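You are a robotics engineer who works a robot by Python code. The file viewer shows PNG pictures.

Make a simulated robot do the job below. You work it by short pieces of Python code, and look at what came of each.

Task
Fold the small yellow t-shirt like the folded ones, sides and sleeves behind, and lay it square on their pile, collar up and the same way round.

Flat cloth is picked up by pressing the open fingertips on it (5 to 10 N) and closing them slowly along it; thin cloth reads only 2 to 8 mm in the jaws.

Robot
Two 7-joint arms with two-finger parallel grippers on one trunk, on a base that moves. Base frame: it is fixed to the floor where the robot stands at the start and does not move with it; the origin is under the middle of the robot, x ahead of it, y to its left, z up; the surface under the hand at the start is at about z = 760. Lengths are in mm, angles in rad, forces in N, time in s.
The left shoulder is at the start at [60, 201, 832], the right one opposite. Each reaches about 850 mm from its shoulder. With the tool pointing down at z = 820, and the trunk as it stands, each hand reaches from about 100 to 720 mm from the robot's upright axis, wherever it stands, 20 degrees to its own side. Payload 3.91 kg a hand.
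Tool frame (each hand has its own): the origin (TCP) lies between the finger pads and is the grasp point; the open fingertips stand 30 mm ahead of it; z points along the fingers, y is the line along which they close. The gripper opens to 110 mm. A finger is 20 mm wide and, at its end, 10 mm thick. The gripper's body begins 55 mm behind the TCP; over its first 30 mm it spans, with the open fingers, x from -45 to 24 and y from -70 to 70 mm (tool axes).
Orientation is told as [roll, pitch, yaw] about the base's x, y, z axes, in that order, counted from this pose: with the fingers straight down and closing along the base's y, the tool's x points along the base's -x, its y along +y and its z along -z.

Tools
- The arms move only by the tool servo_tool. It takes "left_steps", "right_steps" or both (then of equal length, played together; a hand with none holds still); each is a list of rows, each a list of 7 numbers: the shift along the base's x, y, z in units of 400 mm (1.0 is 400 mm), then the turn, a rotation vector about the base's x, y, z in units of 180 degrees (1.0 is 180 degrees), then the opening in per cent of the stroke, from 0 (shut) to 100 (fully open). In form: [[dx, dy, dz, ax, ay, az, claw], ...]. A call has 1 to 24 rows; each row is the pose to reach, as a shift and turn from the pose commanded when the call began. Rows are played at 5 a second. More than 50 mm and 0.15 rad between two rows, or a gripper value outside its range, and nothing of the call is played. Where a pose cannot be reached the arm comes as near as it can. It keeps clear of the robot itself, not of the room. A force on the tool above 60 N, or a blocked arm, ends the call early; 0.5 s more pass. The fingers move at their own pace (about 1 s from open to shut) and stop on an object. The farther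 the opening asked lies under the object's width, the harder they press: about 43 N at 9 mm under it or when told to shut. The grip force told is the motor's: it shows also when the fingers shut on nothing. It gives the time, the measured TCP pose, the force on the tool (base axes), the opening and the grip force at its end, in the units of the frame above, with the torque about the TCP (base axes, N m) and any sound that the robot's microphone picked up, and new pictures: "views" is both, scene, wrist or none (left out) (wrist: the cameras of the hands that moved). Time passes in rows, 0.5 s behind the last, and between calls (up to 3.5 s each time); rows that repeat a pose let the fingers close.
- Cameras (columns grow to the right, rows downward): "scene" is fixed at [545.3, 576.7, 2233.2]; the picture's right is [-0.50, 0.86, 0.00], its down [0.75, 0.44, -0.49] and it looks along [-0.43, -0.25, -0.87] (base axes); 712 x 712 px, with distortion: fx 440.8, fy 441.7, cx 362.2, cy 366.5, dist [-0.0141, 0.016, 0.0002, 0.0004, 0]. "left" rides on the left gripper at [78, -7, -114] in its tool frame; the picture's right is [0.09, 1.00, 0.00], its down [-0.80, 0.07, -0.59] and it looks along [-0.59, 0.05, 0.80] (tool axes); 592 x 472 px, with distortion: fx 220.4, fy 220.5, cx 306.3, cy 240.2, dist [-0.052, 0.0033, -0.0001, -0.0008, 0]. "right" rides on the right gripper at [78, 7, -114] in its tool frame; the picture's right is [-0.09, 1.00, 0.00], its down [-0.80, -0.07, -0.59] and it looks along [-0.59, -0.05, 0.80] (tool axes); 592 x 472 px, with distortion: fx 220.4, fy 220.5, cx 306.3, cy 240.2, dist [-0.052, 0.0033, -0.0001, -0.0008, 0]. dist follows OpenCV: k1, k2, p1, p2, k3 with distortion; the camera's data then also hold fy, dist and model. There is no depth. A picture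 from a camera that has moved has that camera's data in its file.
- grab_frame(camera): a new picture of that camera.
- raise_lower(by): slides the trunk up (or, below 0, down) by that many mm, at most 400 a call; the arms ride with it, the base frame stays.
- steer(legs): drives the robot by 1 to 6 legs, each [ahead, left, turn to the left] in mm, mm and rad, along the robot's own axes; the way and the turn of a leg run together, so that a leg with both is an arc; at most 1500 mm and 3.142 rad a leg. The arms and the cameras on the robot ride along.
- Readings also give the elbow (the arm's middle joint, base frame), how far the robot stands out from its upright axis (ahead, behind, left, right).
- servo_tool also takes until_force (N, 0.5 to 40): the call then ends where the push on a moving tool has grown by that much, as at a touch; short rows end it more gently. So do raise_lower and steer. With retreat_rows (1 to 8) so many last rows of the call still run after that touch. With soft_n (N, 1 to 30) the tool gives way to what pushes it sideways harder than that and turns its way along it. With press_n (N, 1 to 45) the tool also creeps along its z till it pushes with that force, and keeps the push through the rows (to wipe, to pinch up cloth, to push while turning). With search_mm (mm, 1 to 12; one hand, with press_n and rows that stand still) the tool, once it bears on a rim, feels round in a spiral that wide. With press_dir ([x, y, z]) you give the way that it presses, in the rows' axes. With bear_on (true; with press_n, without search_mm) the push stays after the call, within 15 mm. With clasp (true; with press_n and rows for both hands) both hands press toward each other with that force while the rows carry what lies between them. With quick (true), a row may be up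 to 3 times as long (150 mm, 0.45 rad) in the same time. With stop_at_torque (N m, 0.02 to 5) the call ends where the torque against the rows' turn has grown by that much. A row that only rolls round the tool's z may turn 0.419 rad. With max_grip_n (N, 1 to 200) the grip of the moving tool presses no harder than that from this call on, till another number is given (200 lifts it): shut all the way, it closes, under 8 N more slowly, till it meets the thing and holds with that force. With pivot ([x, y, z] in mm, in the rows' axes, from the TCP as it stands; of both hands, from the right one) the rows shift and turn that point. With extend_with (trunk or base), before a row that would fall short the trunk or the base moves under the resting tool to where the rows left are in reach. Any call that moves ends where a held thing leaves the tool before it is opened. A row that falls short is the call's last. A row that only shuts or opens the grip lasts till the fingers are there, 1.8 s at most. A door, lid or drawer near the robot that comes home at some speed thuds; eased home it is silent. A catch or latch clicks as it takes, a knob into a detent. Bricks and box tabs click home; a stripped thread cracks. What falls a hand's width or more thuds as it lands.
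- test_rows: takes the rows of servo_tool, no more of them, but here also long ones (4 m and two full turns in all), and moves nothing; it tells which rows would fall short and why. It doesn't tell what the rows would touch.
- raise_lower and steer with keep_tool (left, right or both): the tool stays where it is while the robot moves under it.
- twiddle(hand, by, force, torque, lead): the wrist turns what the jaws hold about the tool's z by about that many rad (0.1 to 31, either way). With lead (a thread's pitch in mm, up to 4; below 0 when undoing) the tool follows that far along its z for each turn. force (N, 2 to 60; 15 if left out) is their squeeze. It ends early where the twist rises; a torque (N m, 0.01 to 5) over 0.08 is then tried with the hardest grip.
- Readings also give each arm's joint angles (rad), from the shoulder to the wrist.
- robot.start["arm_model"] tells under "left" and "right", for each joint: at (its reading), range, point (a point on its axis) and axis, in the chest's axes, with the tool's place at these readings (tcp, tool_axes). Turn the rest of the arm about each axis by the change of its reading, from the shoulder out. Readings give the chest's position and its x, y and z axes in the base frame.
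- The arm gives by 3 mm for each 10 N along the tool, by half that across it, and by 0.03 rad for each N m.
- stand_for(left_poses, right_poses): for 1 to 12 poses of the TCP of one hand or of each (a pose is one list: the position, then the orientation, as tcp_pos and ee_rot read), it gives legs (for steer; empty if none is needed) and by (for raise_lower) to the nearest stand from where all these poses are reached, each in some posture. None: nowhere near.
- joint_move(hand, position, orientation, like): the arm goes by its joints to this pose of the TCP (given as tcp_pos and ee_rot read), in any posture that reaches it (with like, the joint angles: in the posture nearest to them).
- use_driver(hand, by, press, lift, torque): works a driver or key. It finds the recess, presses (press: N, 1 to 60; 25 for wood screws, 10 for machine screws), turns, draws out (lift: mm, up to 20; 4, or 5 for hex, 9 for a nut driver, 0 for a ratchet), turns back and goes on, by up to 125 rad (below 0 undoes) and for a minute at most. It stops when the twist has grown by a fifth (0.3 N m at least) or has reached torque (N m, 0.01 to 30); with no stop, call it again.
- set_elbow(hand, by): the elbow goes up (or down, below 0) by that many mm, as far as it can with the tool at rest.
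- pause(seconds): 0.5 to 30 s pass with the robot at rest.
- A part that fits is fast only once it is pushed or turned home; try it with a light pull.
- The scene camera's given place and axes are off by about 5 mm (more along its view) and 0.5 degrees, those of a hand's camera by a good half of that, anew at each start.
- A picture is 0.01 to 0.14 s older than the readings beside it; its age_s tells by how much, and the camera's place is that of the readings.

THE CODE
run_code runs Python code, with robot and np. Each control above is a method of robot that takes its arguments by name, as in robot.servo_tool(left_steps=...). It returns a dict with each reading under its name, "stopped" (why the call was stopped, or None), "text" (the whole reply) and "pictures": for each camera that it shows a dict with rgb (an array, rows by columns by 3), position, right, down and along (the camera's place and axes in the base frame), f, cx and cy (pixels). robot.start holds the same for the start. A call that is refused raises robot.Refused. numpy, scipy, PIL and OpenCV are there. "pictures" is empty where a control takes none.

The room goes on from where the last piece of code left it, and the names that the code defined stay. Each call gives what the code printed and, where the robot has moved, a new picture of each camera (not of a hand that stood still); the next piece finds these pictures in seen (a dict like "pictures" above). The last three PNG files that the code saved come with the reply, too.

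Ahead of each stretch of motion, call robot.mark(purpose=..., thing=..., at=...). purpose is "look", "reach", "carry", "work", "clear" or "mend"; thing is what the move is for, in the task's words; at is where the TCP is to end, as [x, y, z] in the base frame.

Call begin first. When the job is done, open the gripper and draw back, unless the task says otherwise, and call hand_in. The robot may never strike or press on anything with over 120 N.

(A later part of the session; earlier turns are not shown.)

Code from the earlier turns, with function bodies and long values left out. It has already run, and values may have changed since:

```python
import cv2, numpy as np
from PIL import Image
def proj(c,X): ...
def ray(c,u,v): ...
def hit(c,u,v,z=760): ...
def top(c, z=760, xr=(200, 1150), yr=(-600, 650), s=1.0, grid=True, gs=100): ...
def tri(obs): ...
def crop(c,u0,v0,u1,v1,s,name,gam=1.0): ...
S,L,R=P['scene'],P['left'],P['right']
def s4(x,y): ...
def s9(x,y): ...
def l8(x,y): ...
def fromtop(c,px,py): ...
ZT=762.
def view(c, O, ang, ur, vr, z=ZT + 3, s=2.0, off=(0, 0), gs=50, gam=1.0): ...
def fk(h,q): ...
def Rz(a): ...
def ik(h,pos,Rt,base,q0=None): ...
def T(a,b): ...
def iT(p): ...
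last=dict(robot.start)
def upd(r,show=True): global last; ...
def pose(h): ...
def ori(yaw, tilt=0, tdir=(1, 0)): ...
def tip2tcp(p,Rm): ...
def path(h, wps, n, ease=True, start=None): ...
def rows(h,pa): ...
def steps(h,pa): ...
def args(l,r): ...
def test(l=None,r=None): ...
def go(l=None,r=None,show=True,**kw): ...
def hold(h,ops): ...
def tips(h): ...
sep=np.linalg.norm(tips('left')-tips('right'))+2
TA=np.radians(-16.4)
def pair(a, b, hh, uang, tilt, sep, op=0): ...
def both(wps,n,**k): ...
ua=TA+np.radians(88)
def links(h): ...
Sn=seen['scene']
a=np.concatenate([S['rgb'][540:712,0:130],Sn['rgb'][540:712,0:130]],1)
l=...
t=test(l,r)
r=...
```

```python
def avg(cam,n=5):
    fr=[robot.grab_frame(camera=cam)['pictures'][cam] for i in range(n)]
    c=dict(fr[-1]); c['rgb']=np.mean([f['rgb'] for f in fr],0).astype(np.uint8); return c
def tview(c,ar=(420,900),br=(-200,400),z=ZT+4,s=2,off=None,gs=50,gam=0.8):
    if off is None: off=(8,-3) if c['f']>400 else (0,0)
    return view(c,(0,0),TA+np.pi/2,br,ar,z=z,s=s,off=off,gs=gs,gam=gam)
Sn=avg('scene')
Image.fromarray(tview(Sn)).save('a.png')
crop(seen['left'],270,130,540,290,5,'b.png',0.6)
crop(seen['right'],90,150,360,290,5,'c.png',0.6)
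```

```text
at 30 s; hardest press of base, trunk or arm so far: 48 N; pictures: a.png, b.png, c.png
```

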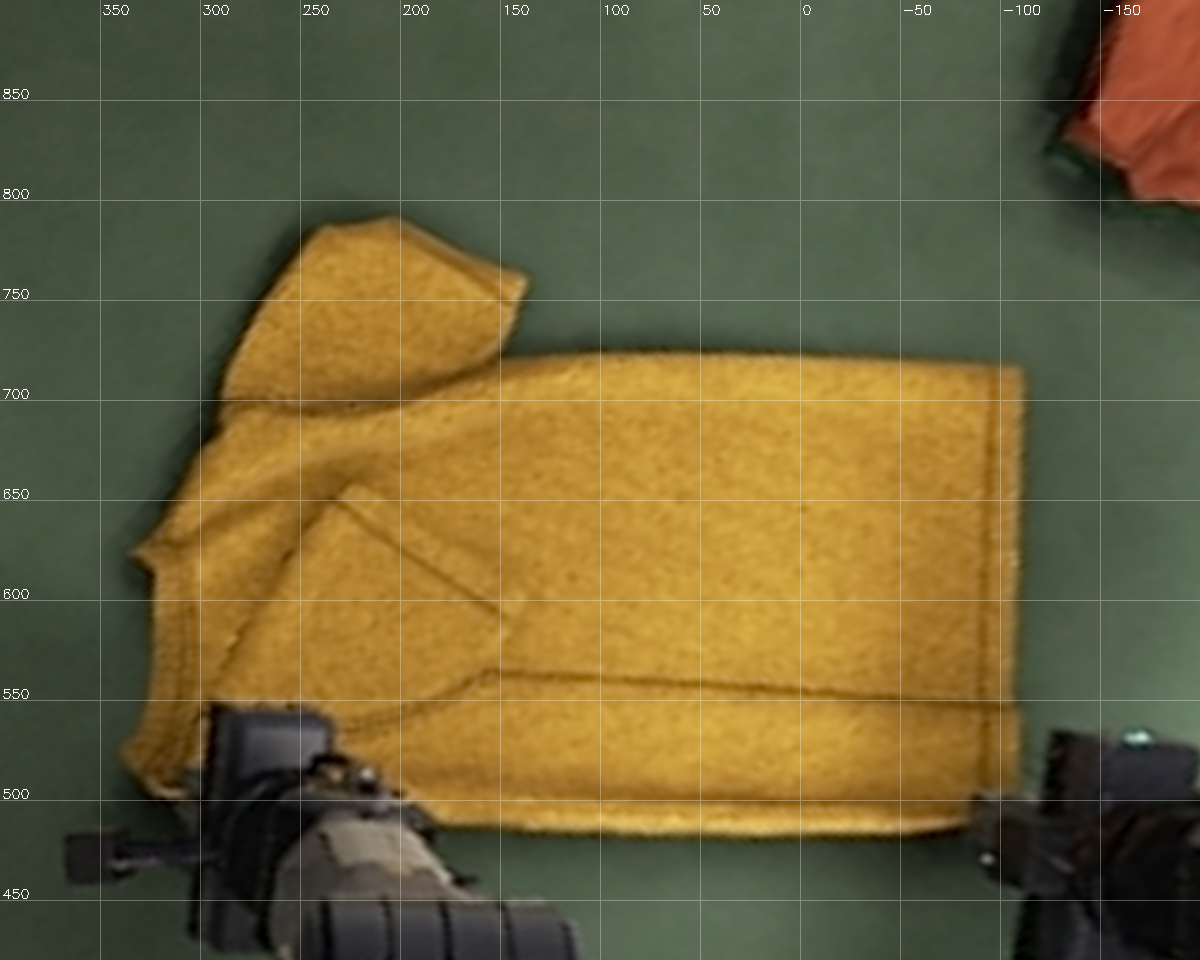

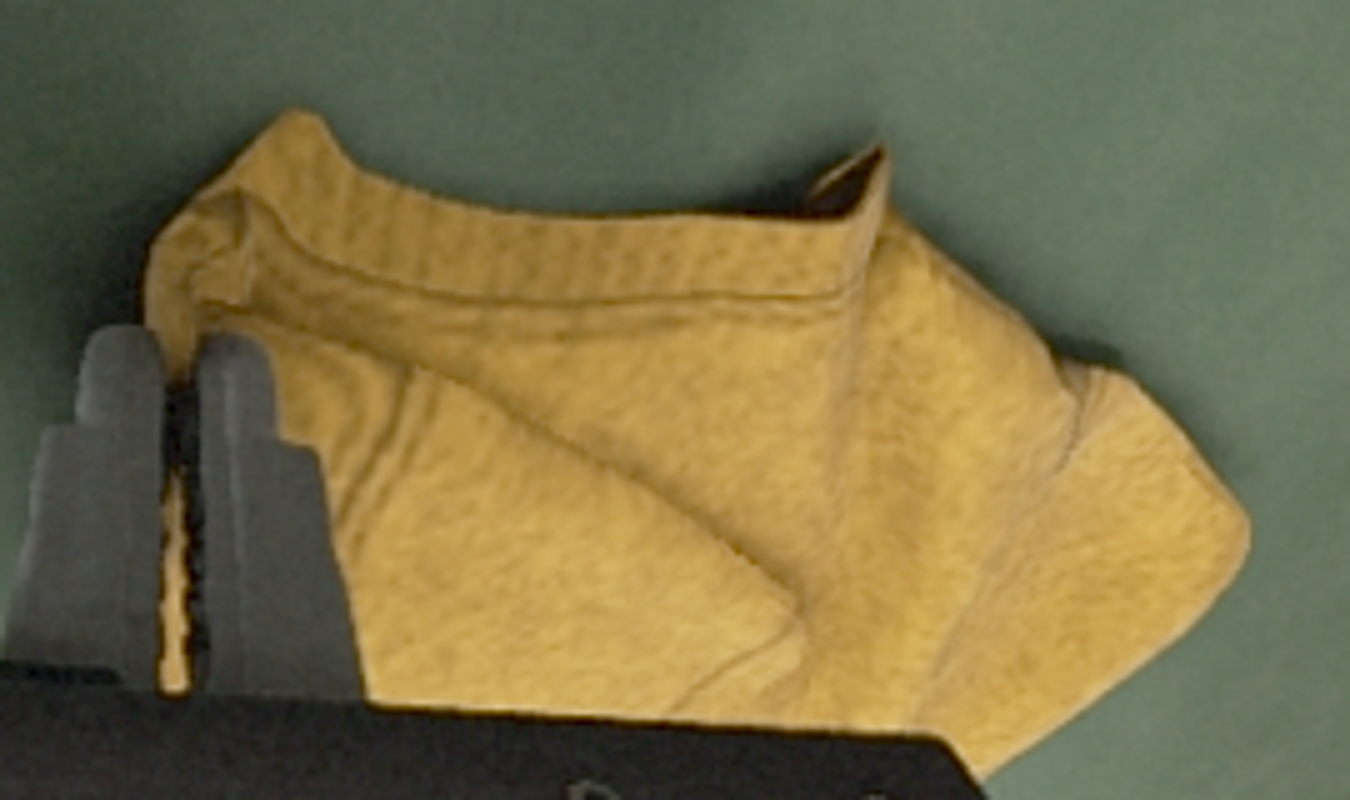

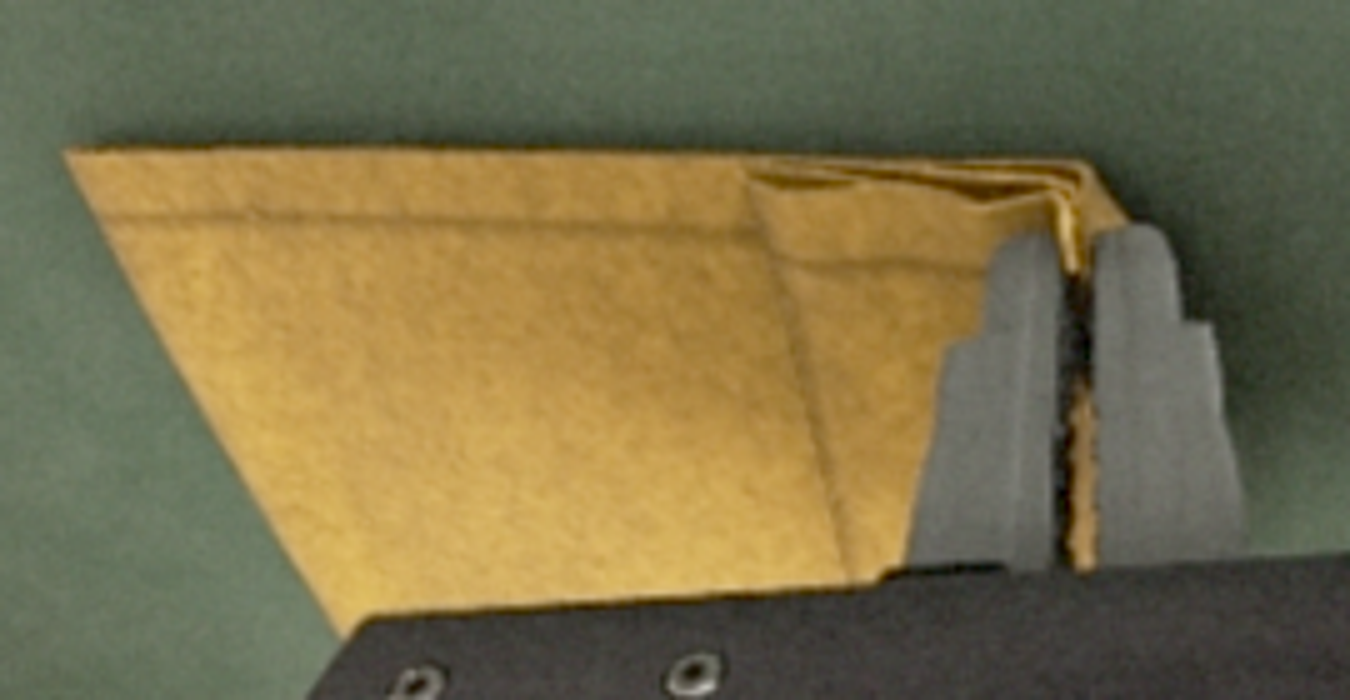

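```python
ub=TA+np.radians(89)
l,r=both([(1,pair(476,110,11,ub,11,sep))],4)
t=test(l,r)
if 'every row' in t['text']:
    robot.mark(purpose='work',thing='small yellow t-shirt',at=[float(x) for x in l[-1][0]])
    r=go(l,r,views='wrist')
    Image.fromarray(tview(avg('scene'),ar=(400,880))).save('a.png')
```

```text
[(np.float64(7.7), 0.021), (np.float64(5.7), 0.021)]
every row is in reach
t 31.9 stopped None
left [540.9, 160.4, 802.5] [473.6 306.6] rot [0.189, -0.005, -1.874] F [0.5, -0.6, 0.3] w 2.9 g 42.9 q [-0.278, 0.466, -0.253, 2.47, -1.396, 0.237, -0.188]
right [423.6, -213.0, 802.4] [466.5 -84.7] rot [-0.187, 0.002, 1.26] F [0.6, 0.2, 0.2] w 3.1 g 42.7 q [-0.147, 0.435, -0.154, 2.492, -1.478, 0.29, -0.119]
at 32 s; hardest press of base, trunk or arm so far: 48 N; pictures: scene, right, left, a.png
```

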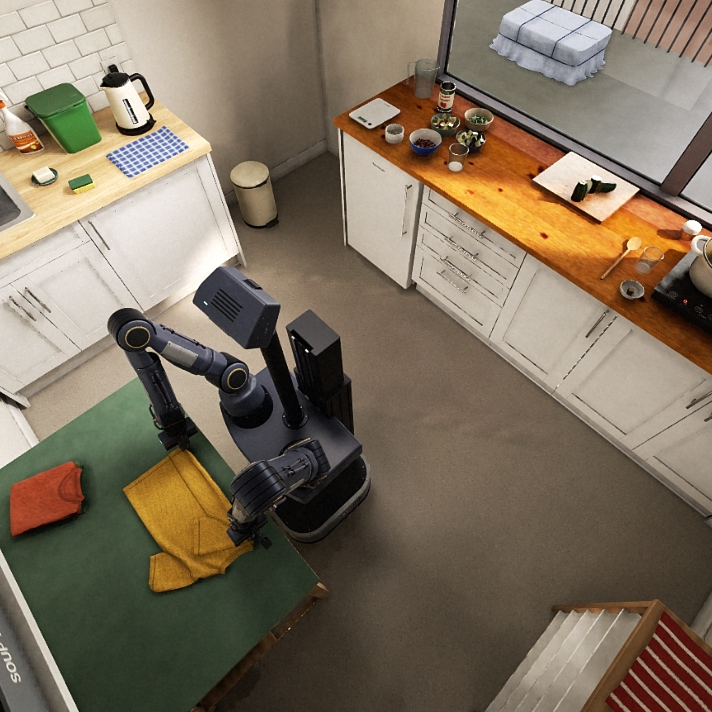

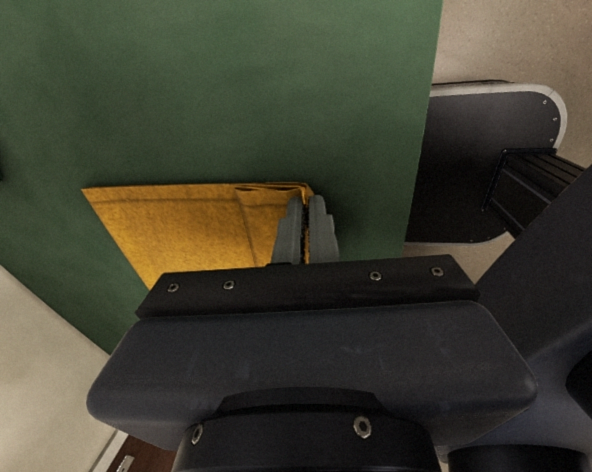

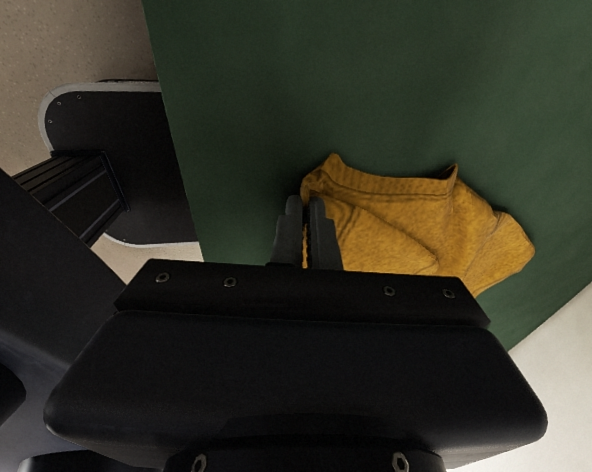

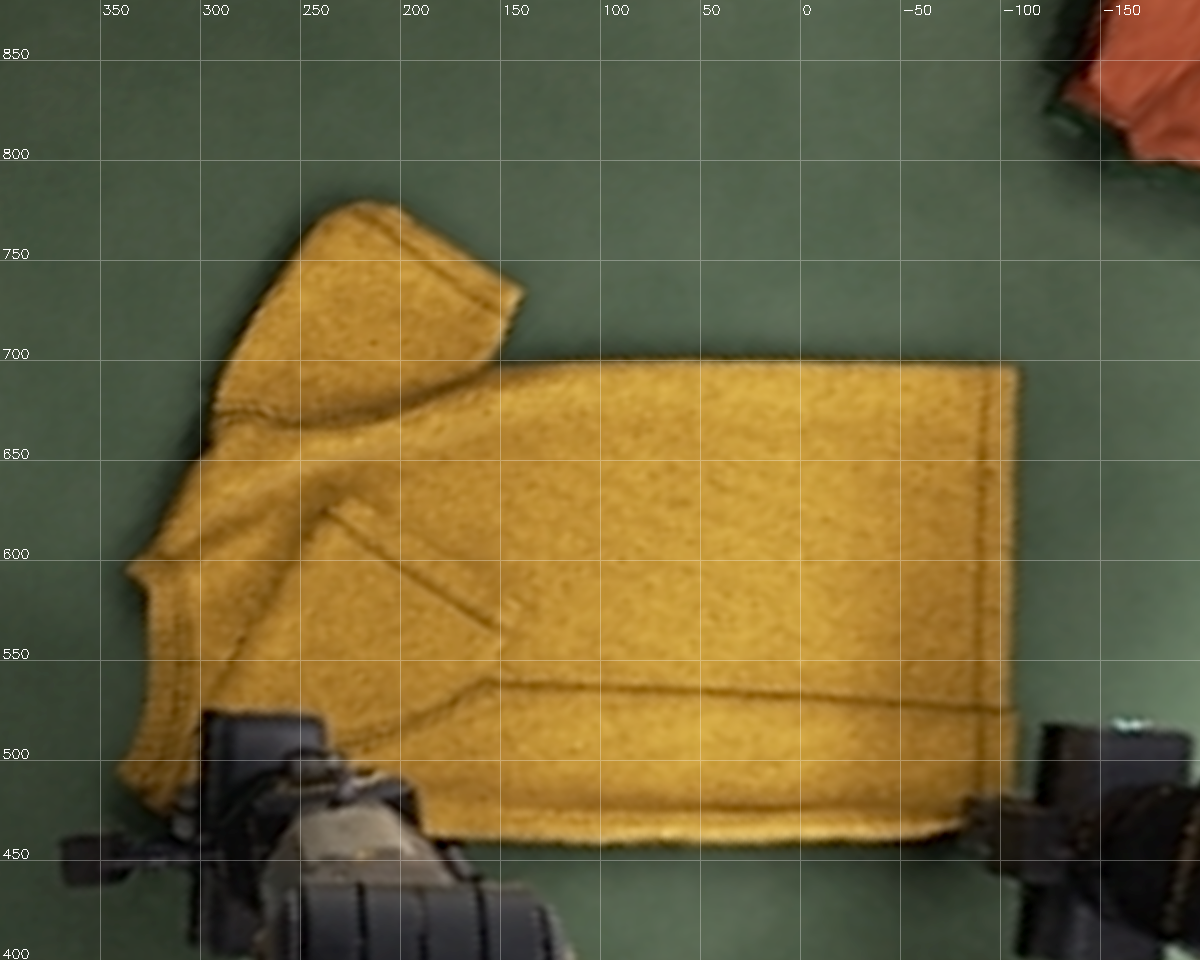

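```python
l,r=both([(0.15,pair(476,110,11,ub,11,sep,14)),(0.3,pair(473,110,12,ub,10,sep,22)),(0.55,pair(458,110,28,ub,5,sep,22)),(0.75,pair(460,110,65,ub,2,sep,30)),(1,pair(490,110,125,ub,0,sep,36))],10,ease=False)
t=test(l,r)
if 'every row' in t['text']:
    robot.mark(purpose='clear',thing='small yellow t-shirt',at=[float(x) for x in l[-1][0]])
    r=go(l,r,views='wrist')
    Image.fromarray(tview(avg('scene'),ar=(400,880))).save('a.png')
    Image.fromarray(tview(avg('left'),ar=(400,880))).save('b.png')
    Image.fromarray(tview(avg('right'),ar=(400,880))).save('c.png')
```

```text
[(np.float64(30.8), 0.035), (np.float64(30.8), 0.035)]
every row is in reach
t 34.5 stopped None
left [559.1, 153.8, 917.2] [492.9 305.4] rot [0.003, 0.0, -1.875] F [0.3, -0.1, -0.1] w 39.4 g 0.1 q [-0.047, 0.18, 0.164, 2.189, -0.482, 0.906, -1.054]
right [442.7, -220.0, 917.8] [486.8 -86.1] rot [-0.004, -0.007, 1.269] F [-0.1, -0.2, 0.0] w 39.8 g 0.0 q [0.056, 0.143, 0.216, 2.21, -0.478, 0.904, -1.077]
at 34 s; hardest press of base, trunk or arm so far: 48 N; pictures: scene, right, left, a.png, b.png, c.png
```

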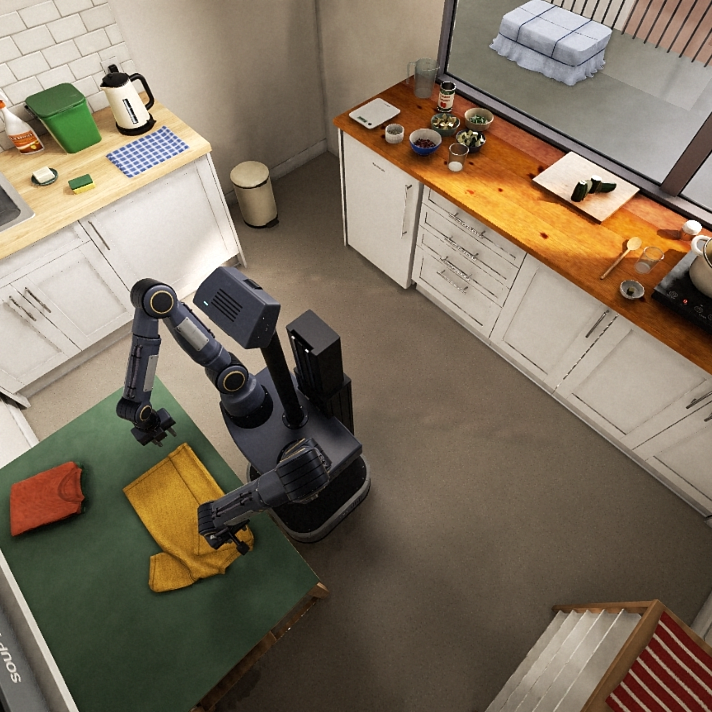

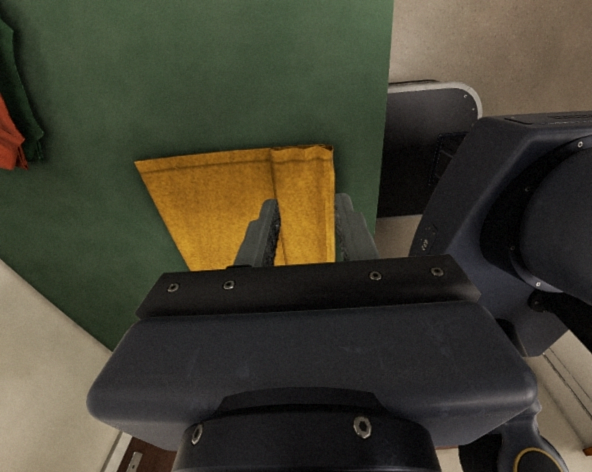

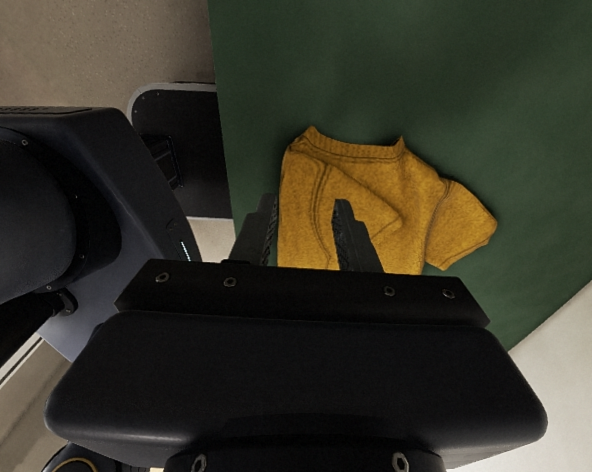

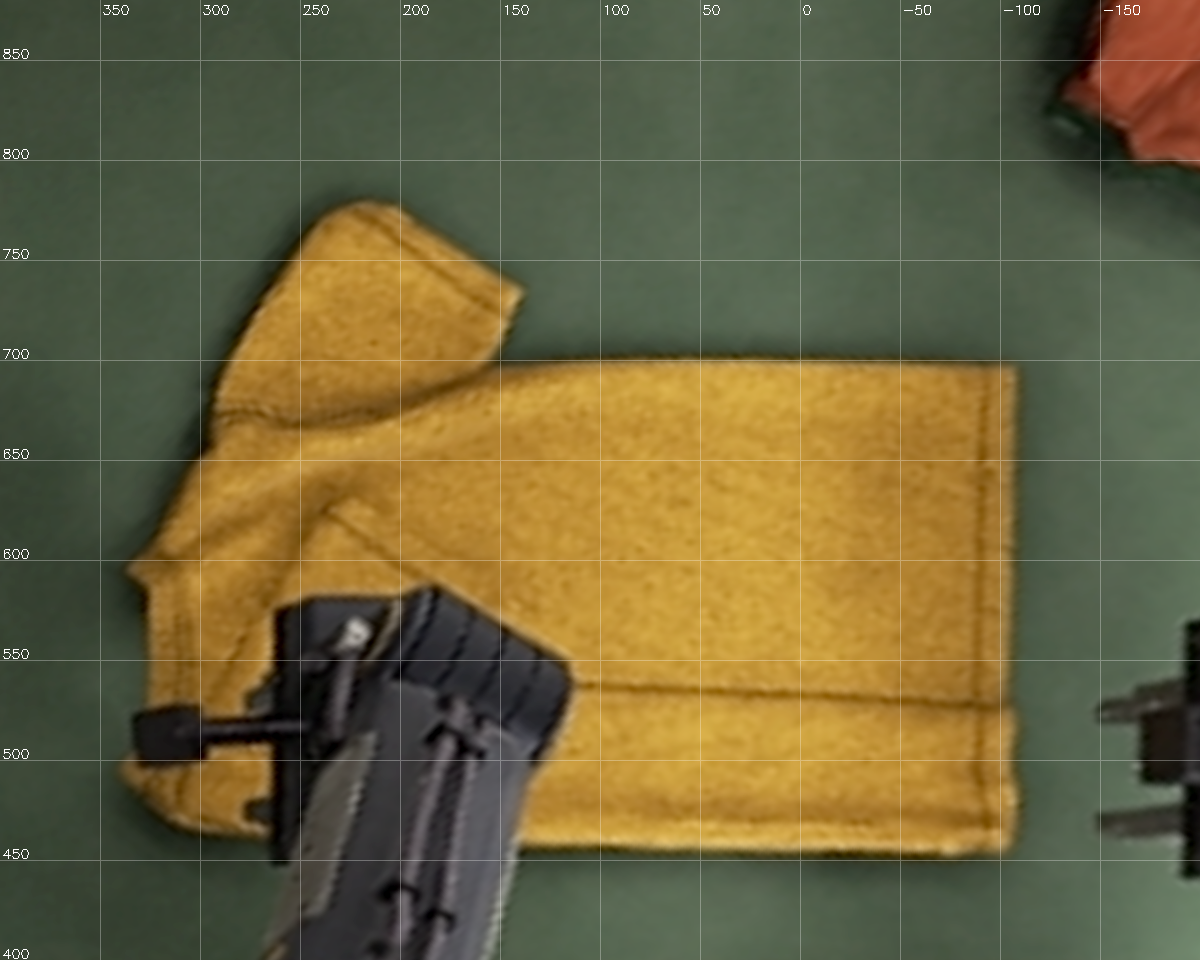

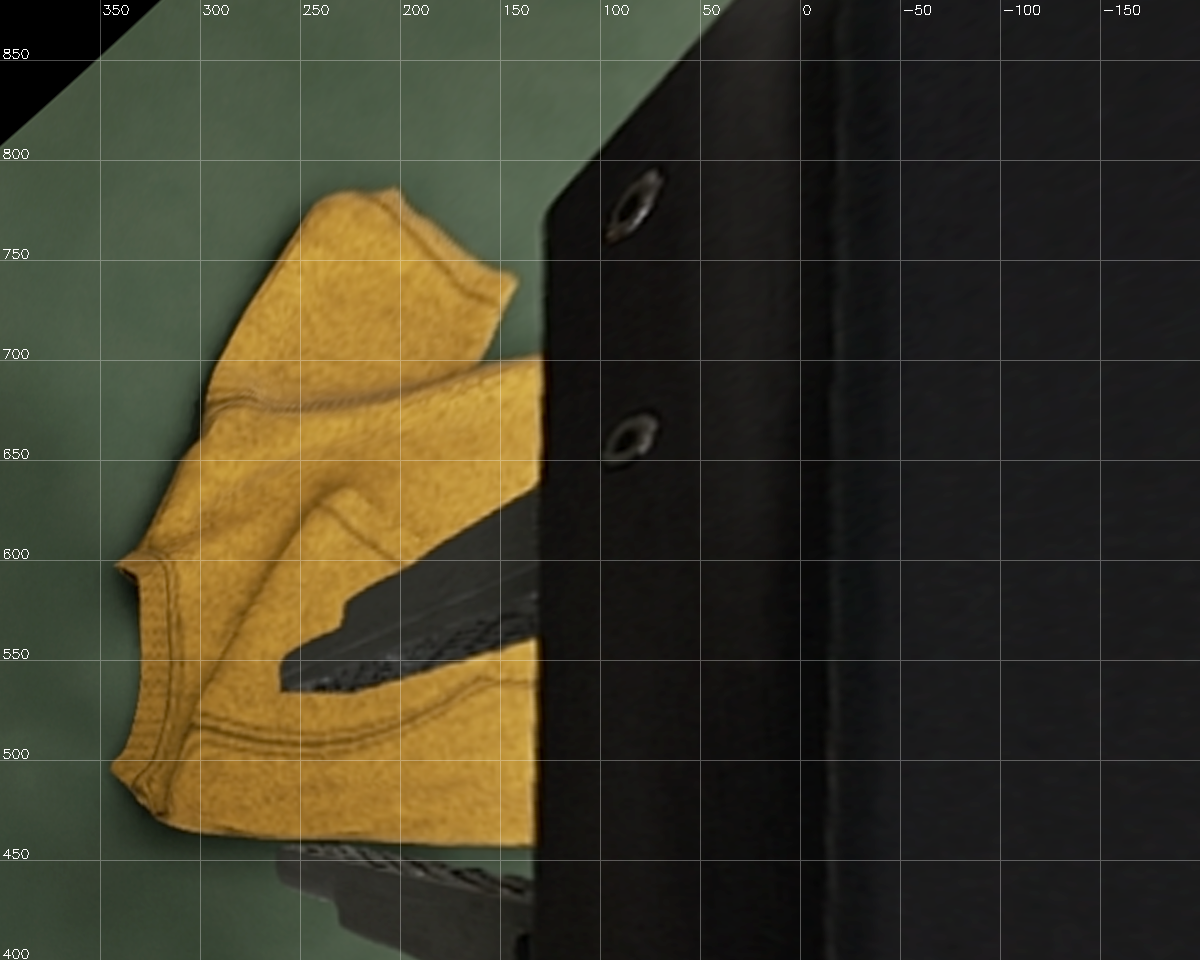

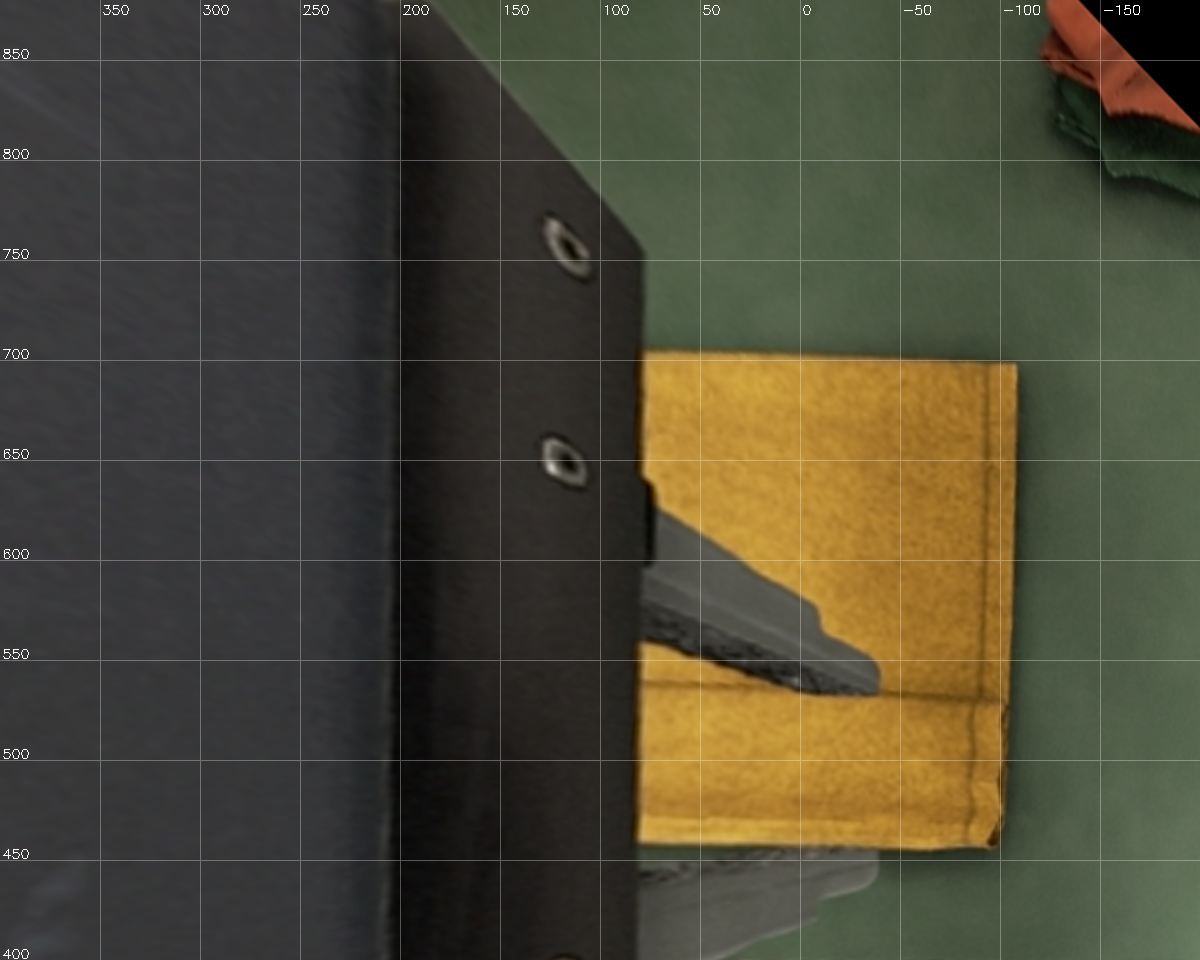

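```python
YL=ub-np.pi; YR=ub
VB=np.array([np.sin(ub),-np.cos(ub)])
def P_(a,b,hh,yaw,tilt=0,tdir=None,op=0):
    Rm=ori(yaw,tilt,VB if tdir is None else tdir); return (tip2tcp(np.r_[T(a,b),ZT+hh],Rm),Rm,op)
l=path('left',[(0.6,*P_(690,240,105,YL,op=34)),(1,*P_(755,224,35,YL,op=33))],10)
r=path('right',[(0.6,*P_(630,-88,100,YR,op=28)),(1,*P_(680,-90,35,YR,op=23))],10)
t=test(l,r)
if 'every row' in t['text']:
    robot.mark(purpose='reach',thing='small yellow t-shirt',at=[*map(float,T(755,224)),792.])
    r=go(l,r,views='wrist')
    cl,cr=avg('left'),avg('right')
    Image.fromarray(tview(cl,ar=(560,820),br=(130,370),s=4,gs=25,gam=0.7)).save('a.png')
    crop(cl,100,100,400,280,4,'b.png',0.6)
    Image.fromarray(tview(cr,ar=(560,760),br=(-160,40),s=4,gs=25,gam=0.7)).save('c.png')
```

```text
[(np.float64(40.6), 0.001), (np.float64(28.0), 0.002)]
every row is in reach
t 37.8 stopped None
left [788.1, 1.9, 827.1] [755.5 224.3] rot [-0.002, 0.003, -1.875] F [0.0, 0.1, -0.2] w 36.4 g 0.1 q [-0.11, 1.026, 0.141, 1.159, -0.532, 1.094, -1.121]
right [626.7, -277.7, 826.7] [679.6 -89.5] rot [0.002, 0.003, 1.267] F [0.1, 0.1, -0.3] w 25.7 g 0.0 q [0.08, 0.763, 0.141, 1.569, -0.583, 0.913, -1.147]
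at 38 s; hardest press of base, trunk or arm so far: 48 N; pictures: scene, right, left, a.png, b.png, c.png
```

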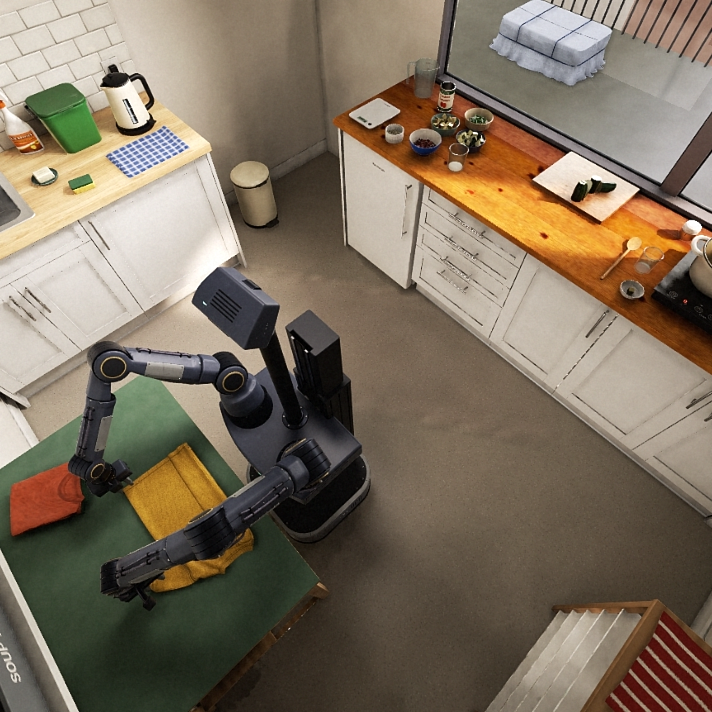

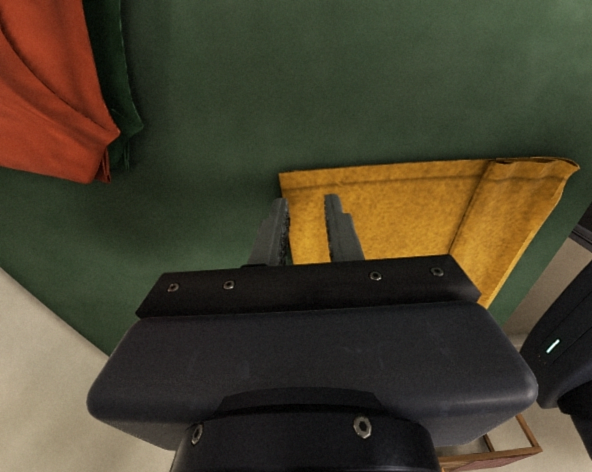

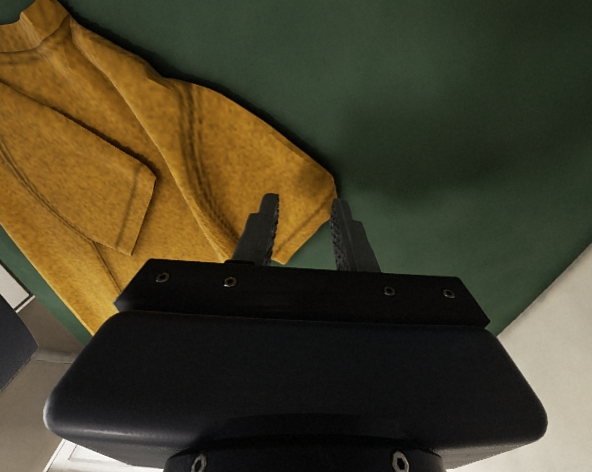

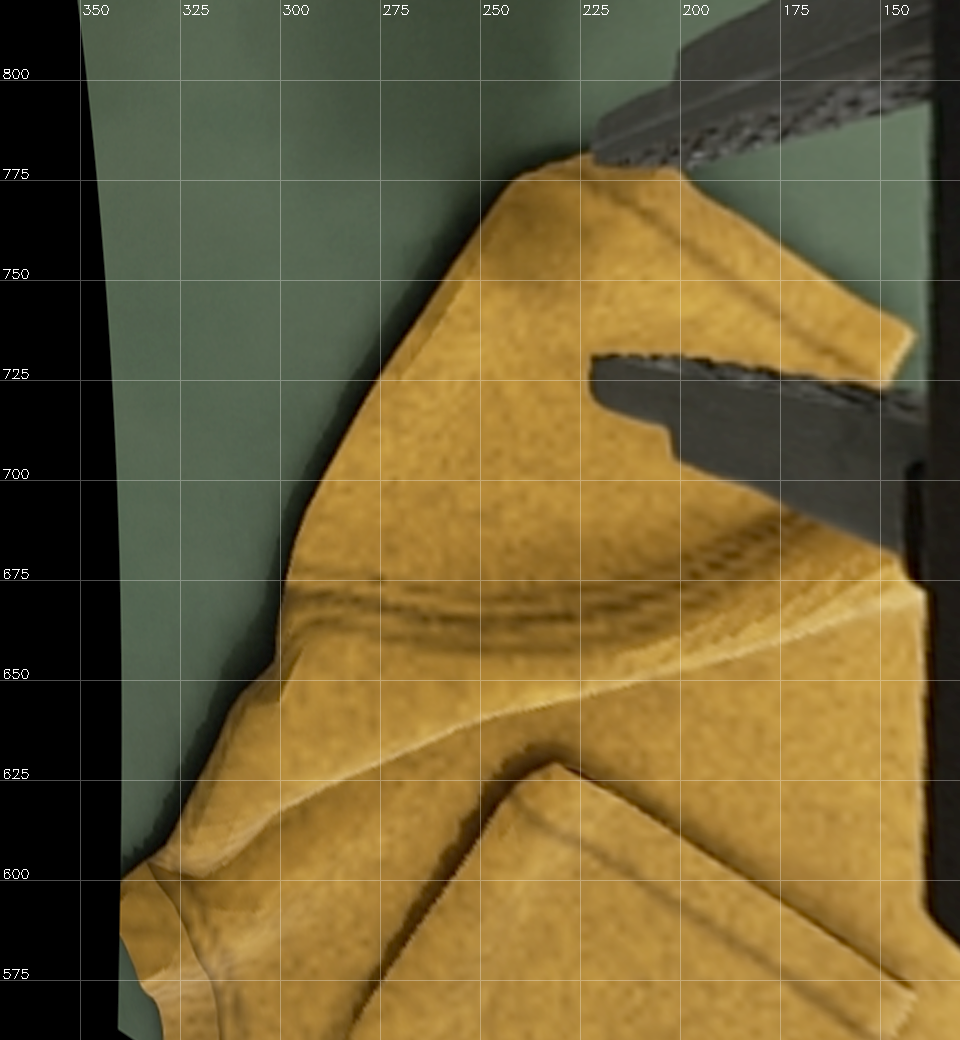

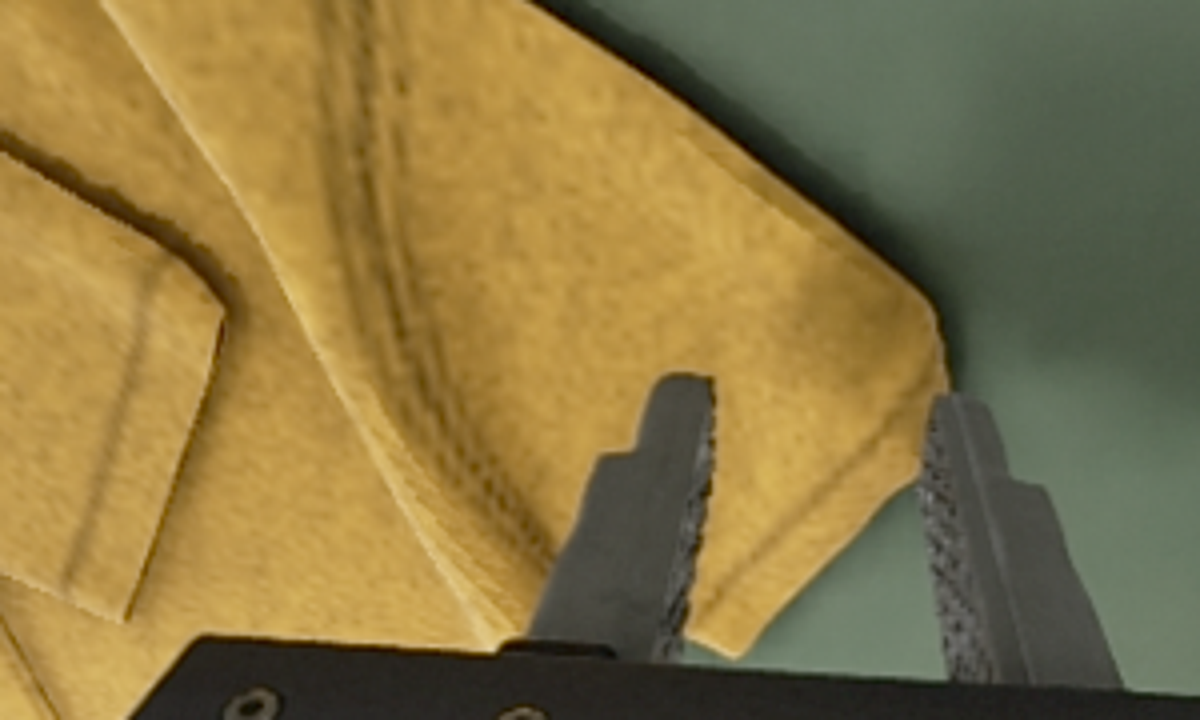

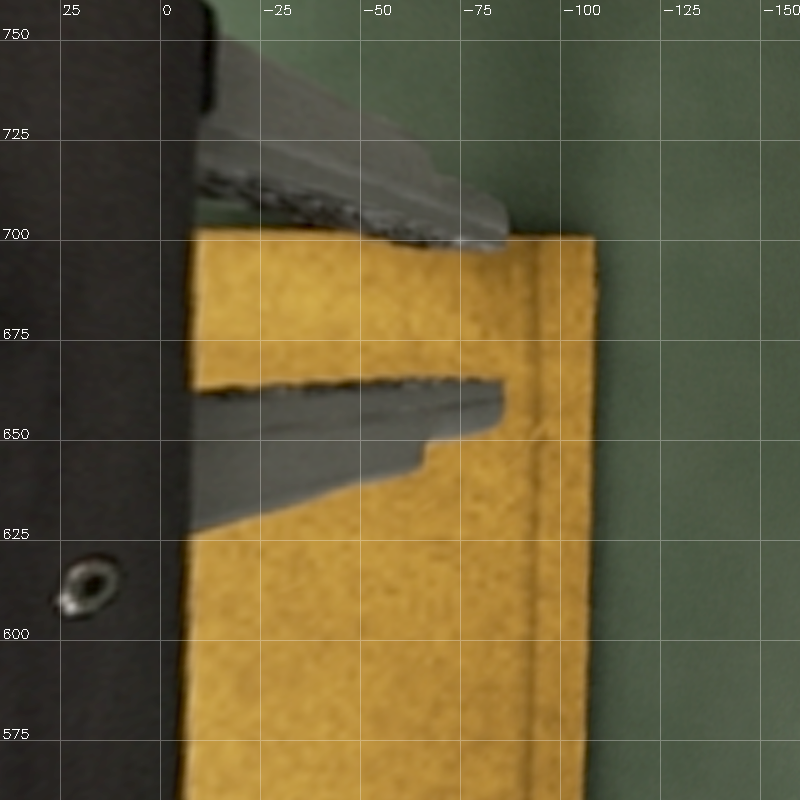

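```python
l=path('left',[(1,*P_(752,226,3,YL,op=33))],4); r=path('right',[(1,*P_(680.5,-91,2.5,YR,op=23))],4)
go(l,r,until_force=4,show=False)
r=go(hold('left',[33]*4),hold('right',[23]*4),press_n=8)
pl_,Rl_=pose('left'); pr_,Rr_=pose('right')
ol=[29,25,21,17,13,9,4,0,0]; orr=[23,23,19.5,16,12.5,9,4,0,0]
l=[(pl_,Rl_,o) for o in ol]; r=[(pr_-np.r_[VB,0]*(23-max(o,3))*0.55,Rr_,o) for o in orr]
robot.mark(purpose='work',thing='small yellow t-shirt',at=[float(x) for x in pl_])
r=go(l,r,press_n=8,views='wrist')
cl,cr=avg('left'),avg('right')
Image.fromarray(tview(avg('scene'),ar=(400,880))).save('a.png')
crop(cl,0,0,400,280,3,'b.png',0.6)
crop(cr,200,120,420,280,5,'c.png',0.6)
```

```text
t 40.6 stopped None
left [785.1, 4.1, 792.8] [752.  225.6] rot [0.007, -0.005, -1.868] F [-1.4, 0.3, 8.1] w 36.4 g 0.1 q [-0.091, 1.072, 0.127, 1.189, -0.545, 1.007, -1.103]
right [627.6, -279.5, 792.3] [681.  -90.9] rot [0.0, 0.005, 1.267] F [-1.0, -0.3, 9.8] w 25.7 g 0.1 q [0.093, 0.834, 0.117, 1.564, -0.611, 0.841, -1.133]
t 43.4 stopped None
left [785.6, 3.6, 793.0] [752.6 225.3] rot [0.009, -0.002, -1.871] F [0.5, -0.2, 8.2] w 2.0 g 43.3 q [-0.094, 1.07, 0.126, 1.189, -0.548, 1.007, -1.103]
right [619.1, -276.7, 792.5] [672.  -90.6] rot [-0.009, 0.003, 1.265] F [3.6, -0.9, 7.5] w 1.4 g 43.0 q [0.089, 0.81, 0.11, 1.614, -0.62, 0.806, -1.114]
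at 43 s; hardest press of base, trunk or arm so far: 48 N; pictures: scene, right, left, a.png, b.png, c.png
```

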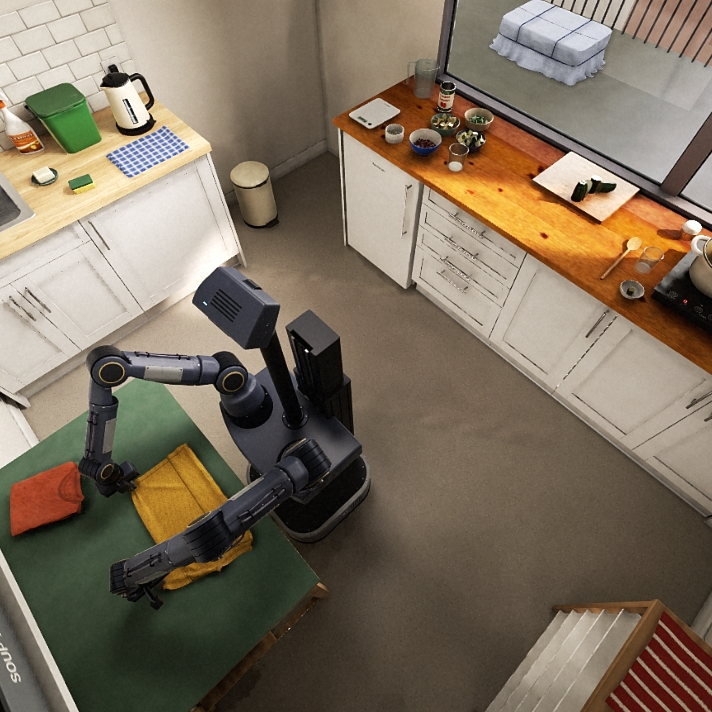

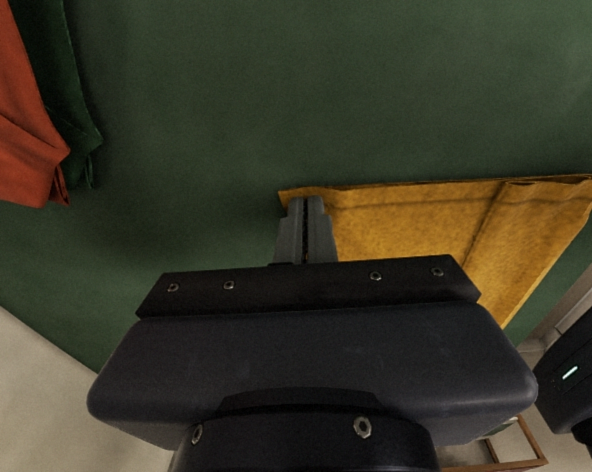

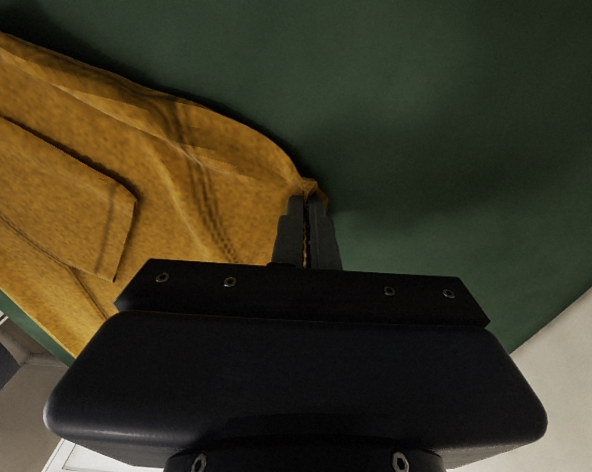

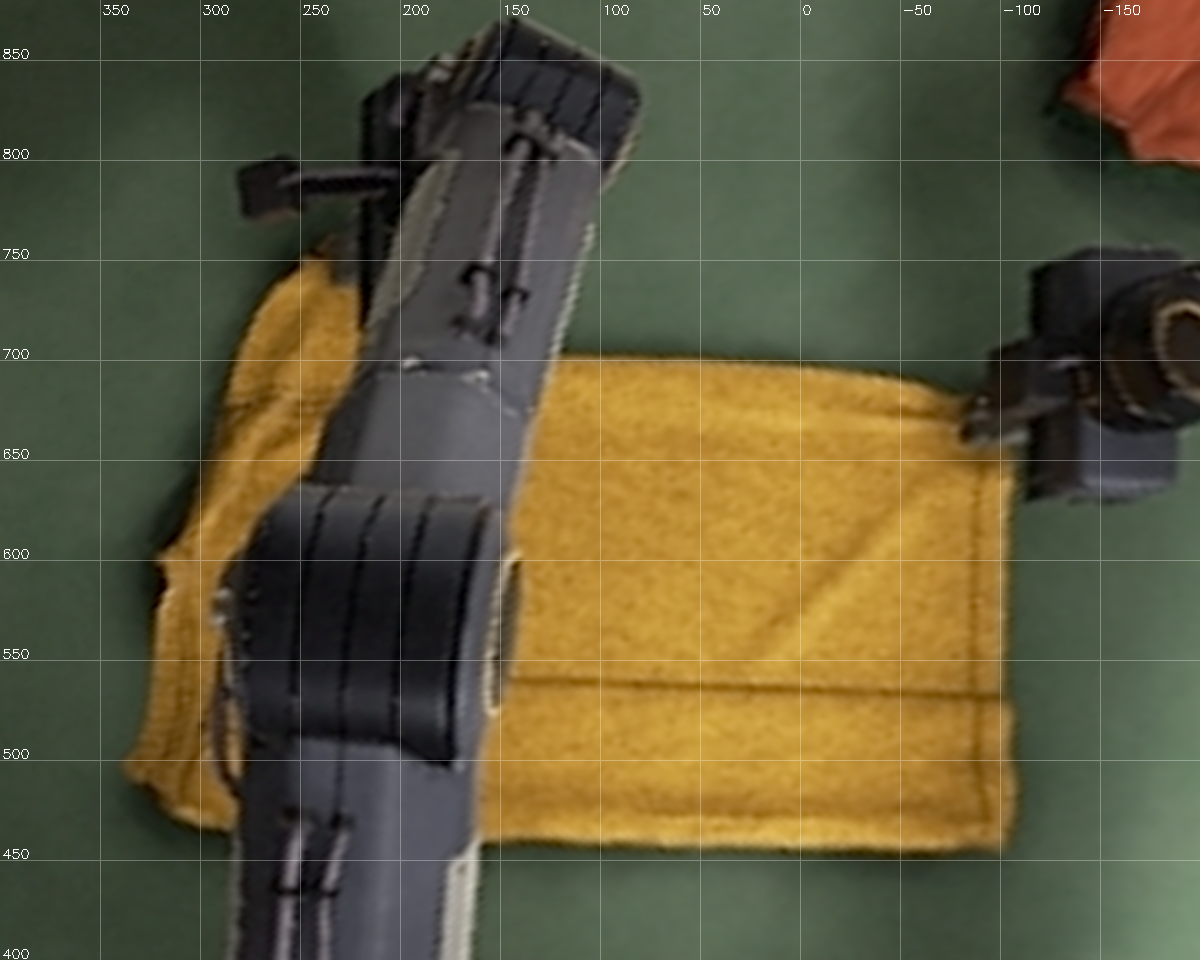

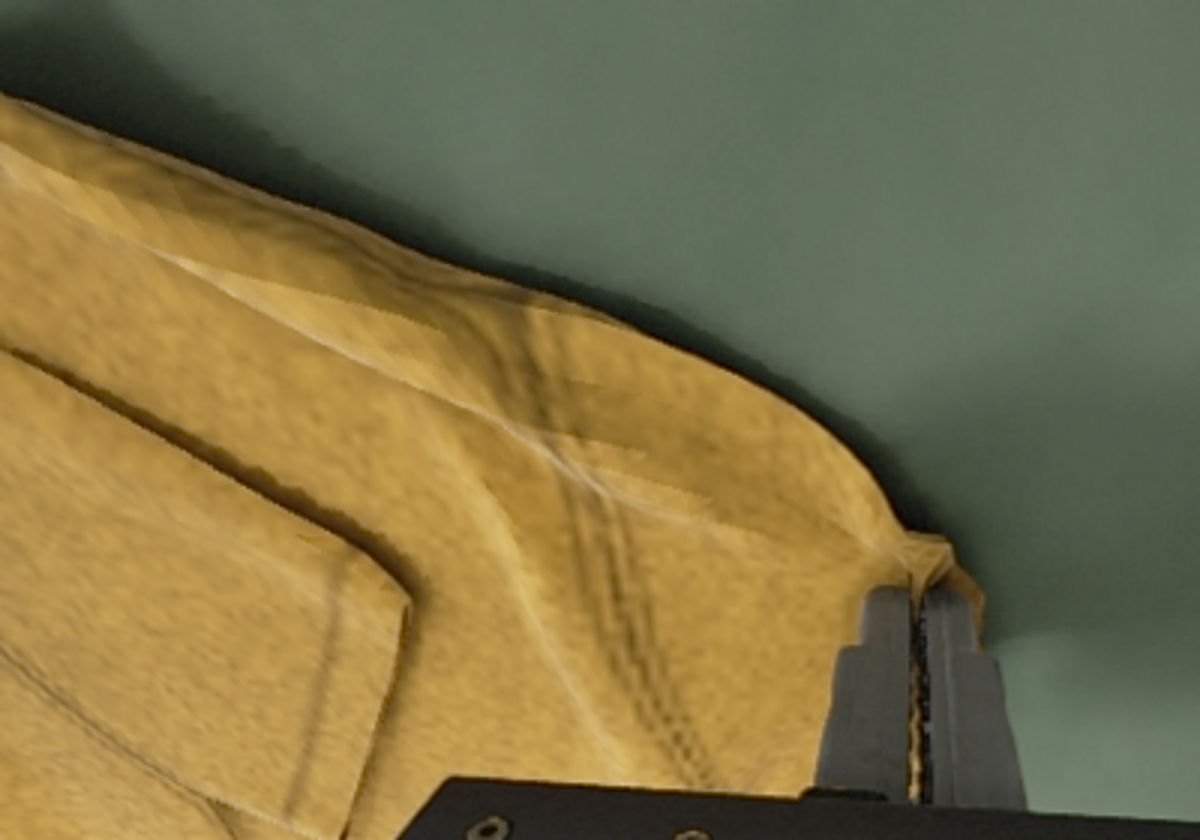

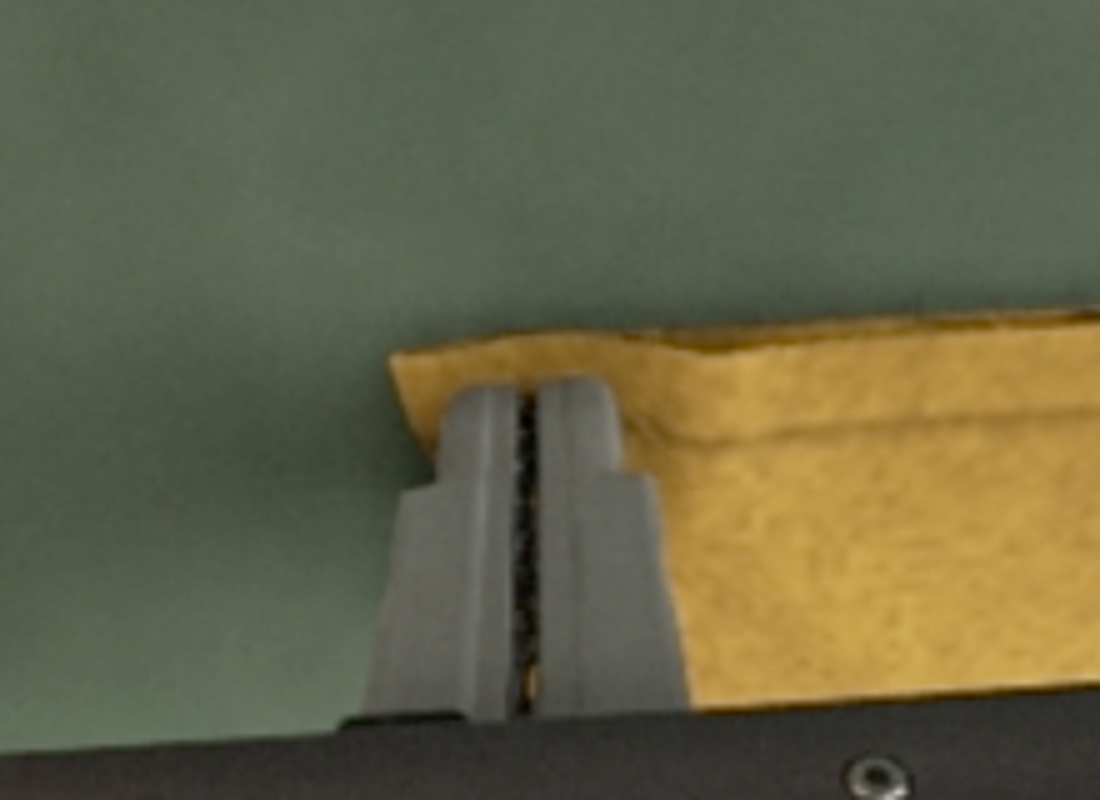

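```python
def arc(c,rad,th,b,yaw,tilt,h0=4):
    t=np.radians(th); return P_(c+rad*np.cos(t),b,h0+rad*np.sin(t),yaw,tilt)
l=path('left',[(0.33,*arc(637,117,22,226,YL,2)),(0.67,*arc(637,117,44,228,YL,5)),(1,*arc(637,116,65,230,YL,8))],8)
r=path('right',[(0.33,*arc(634,38,22,-91,YR,2)),(0.67,*arc(634,37,44,-91,YR,5)),(1,*arc(634,36,65,-91,YR,8))],8)
robot.mark(purpose='work',thing='small yellow t-shirt',at=[*map(float,T(530,228)),805.])
r=go(l,r,views='wrist')
cl,cr=avg('left'),avg('right')
Image.fromarray(tview(avg('scene'),ar=(400,880))).save('a.png')
crop(cl,60,40,400,280,4,'b.png',0.6)
crop(cr,200,120,520,280,4,'c.png',0.6)
```

```text
t 45.4 stopped None
left [718.0, 29.0, 897.2] [680.6 230.5] rot [0.131, -0.002, -1.873] F [0.1, -0.1, -0.5] w 2.0 g 43.3 q [-0.173, 0.672, 0.129, 1.6, -0.576, 0.918, -0.972]
right [591.3, -269.0, 824.7] [643.2 -91.1] rot [-0.129, -0.002, 1.269] F [0.4, 0.3, 0.0] w 1.4 g 42.7 q [0.054, 0.639, 0.082, 1.827, -0.684, 0.656, -1.025]
at 46 s; hardest press of base, trunk or arm so far: 48 N; pictures: scene, right, left, a.png, b.png, c.png
```

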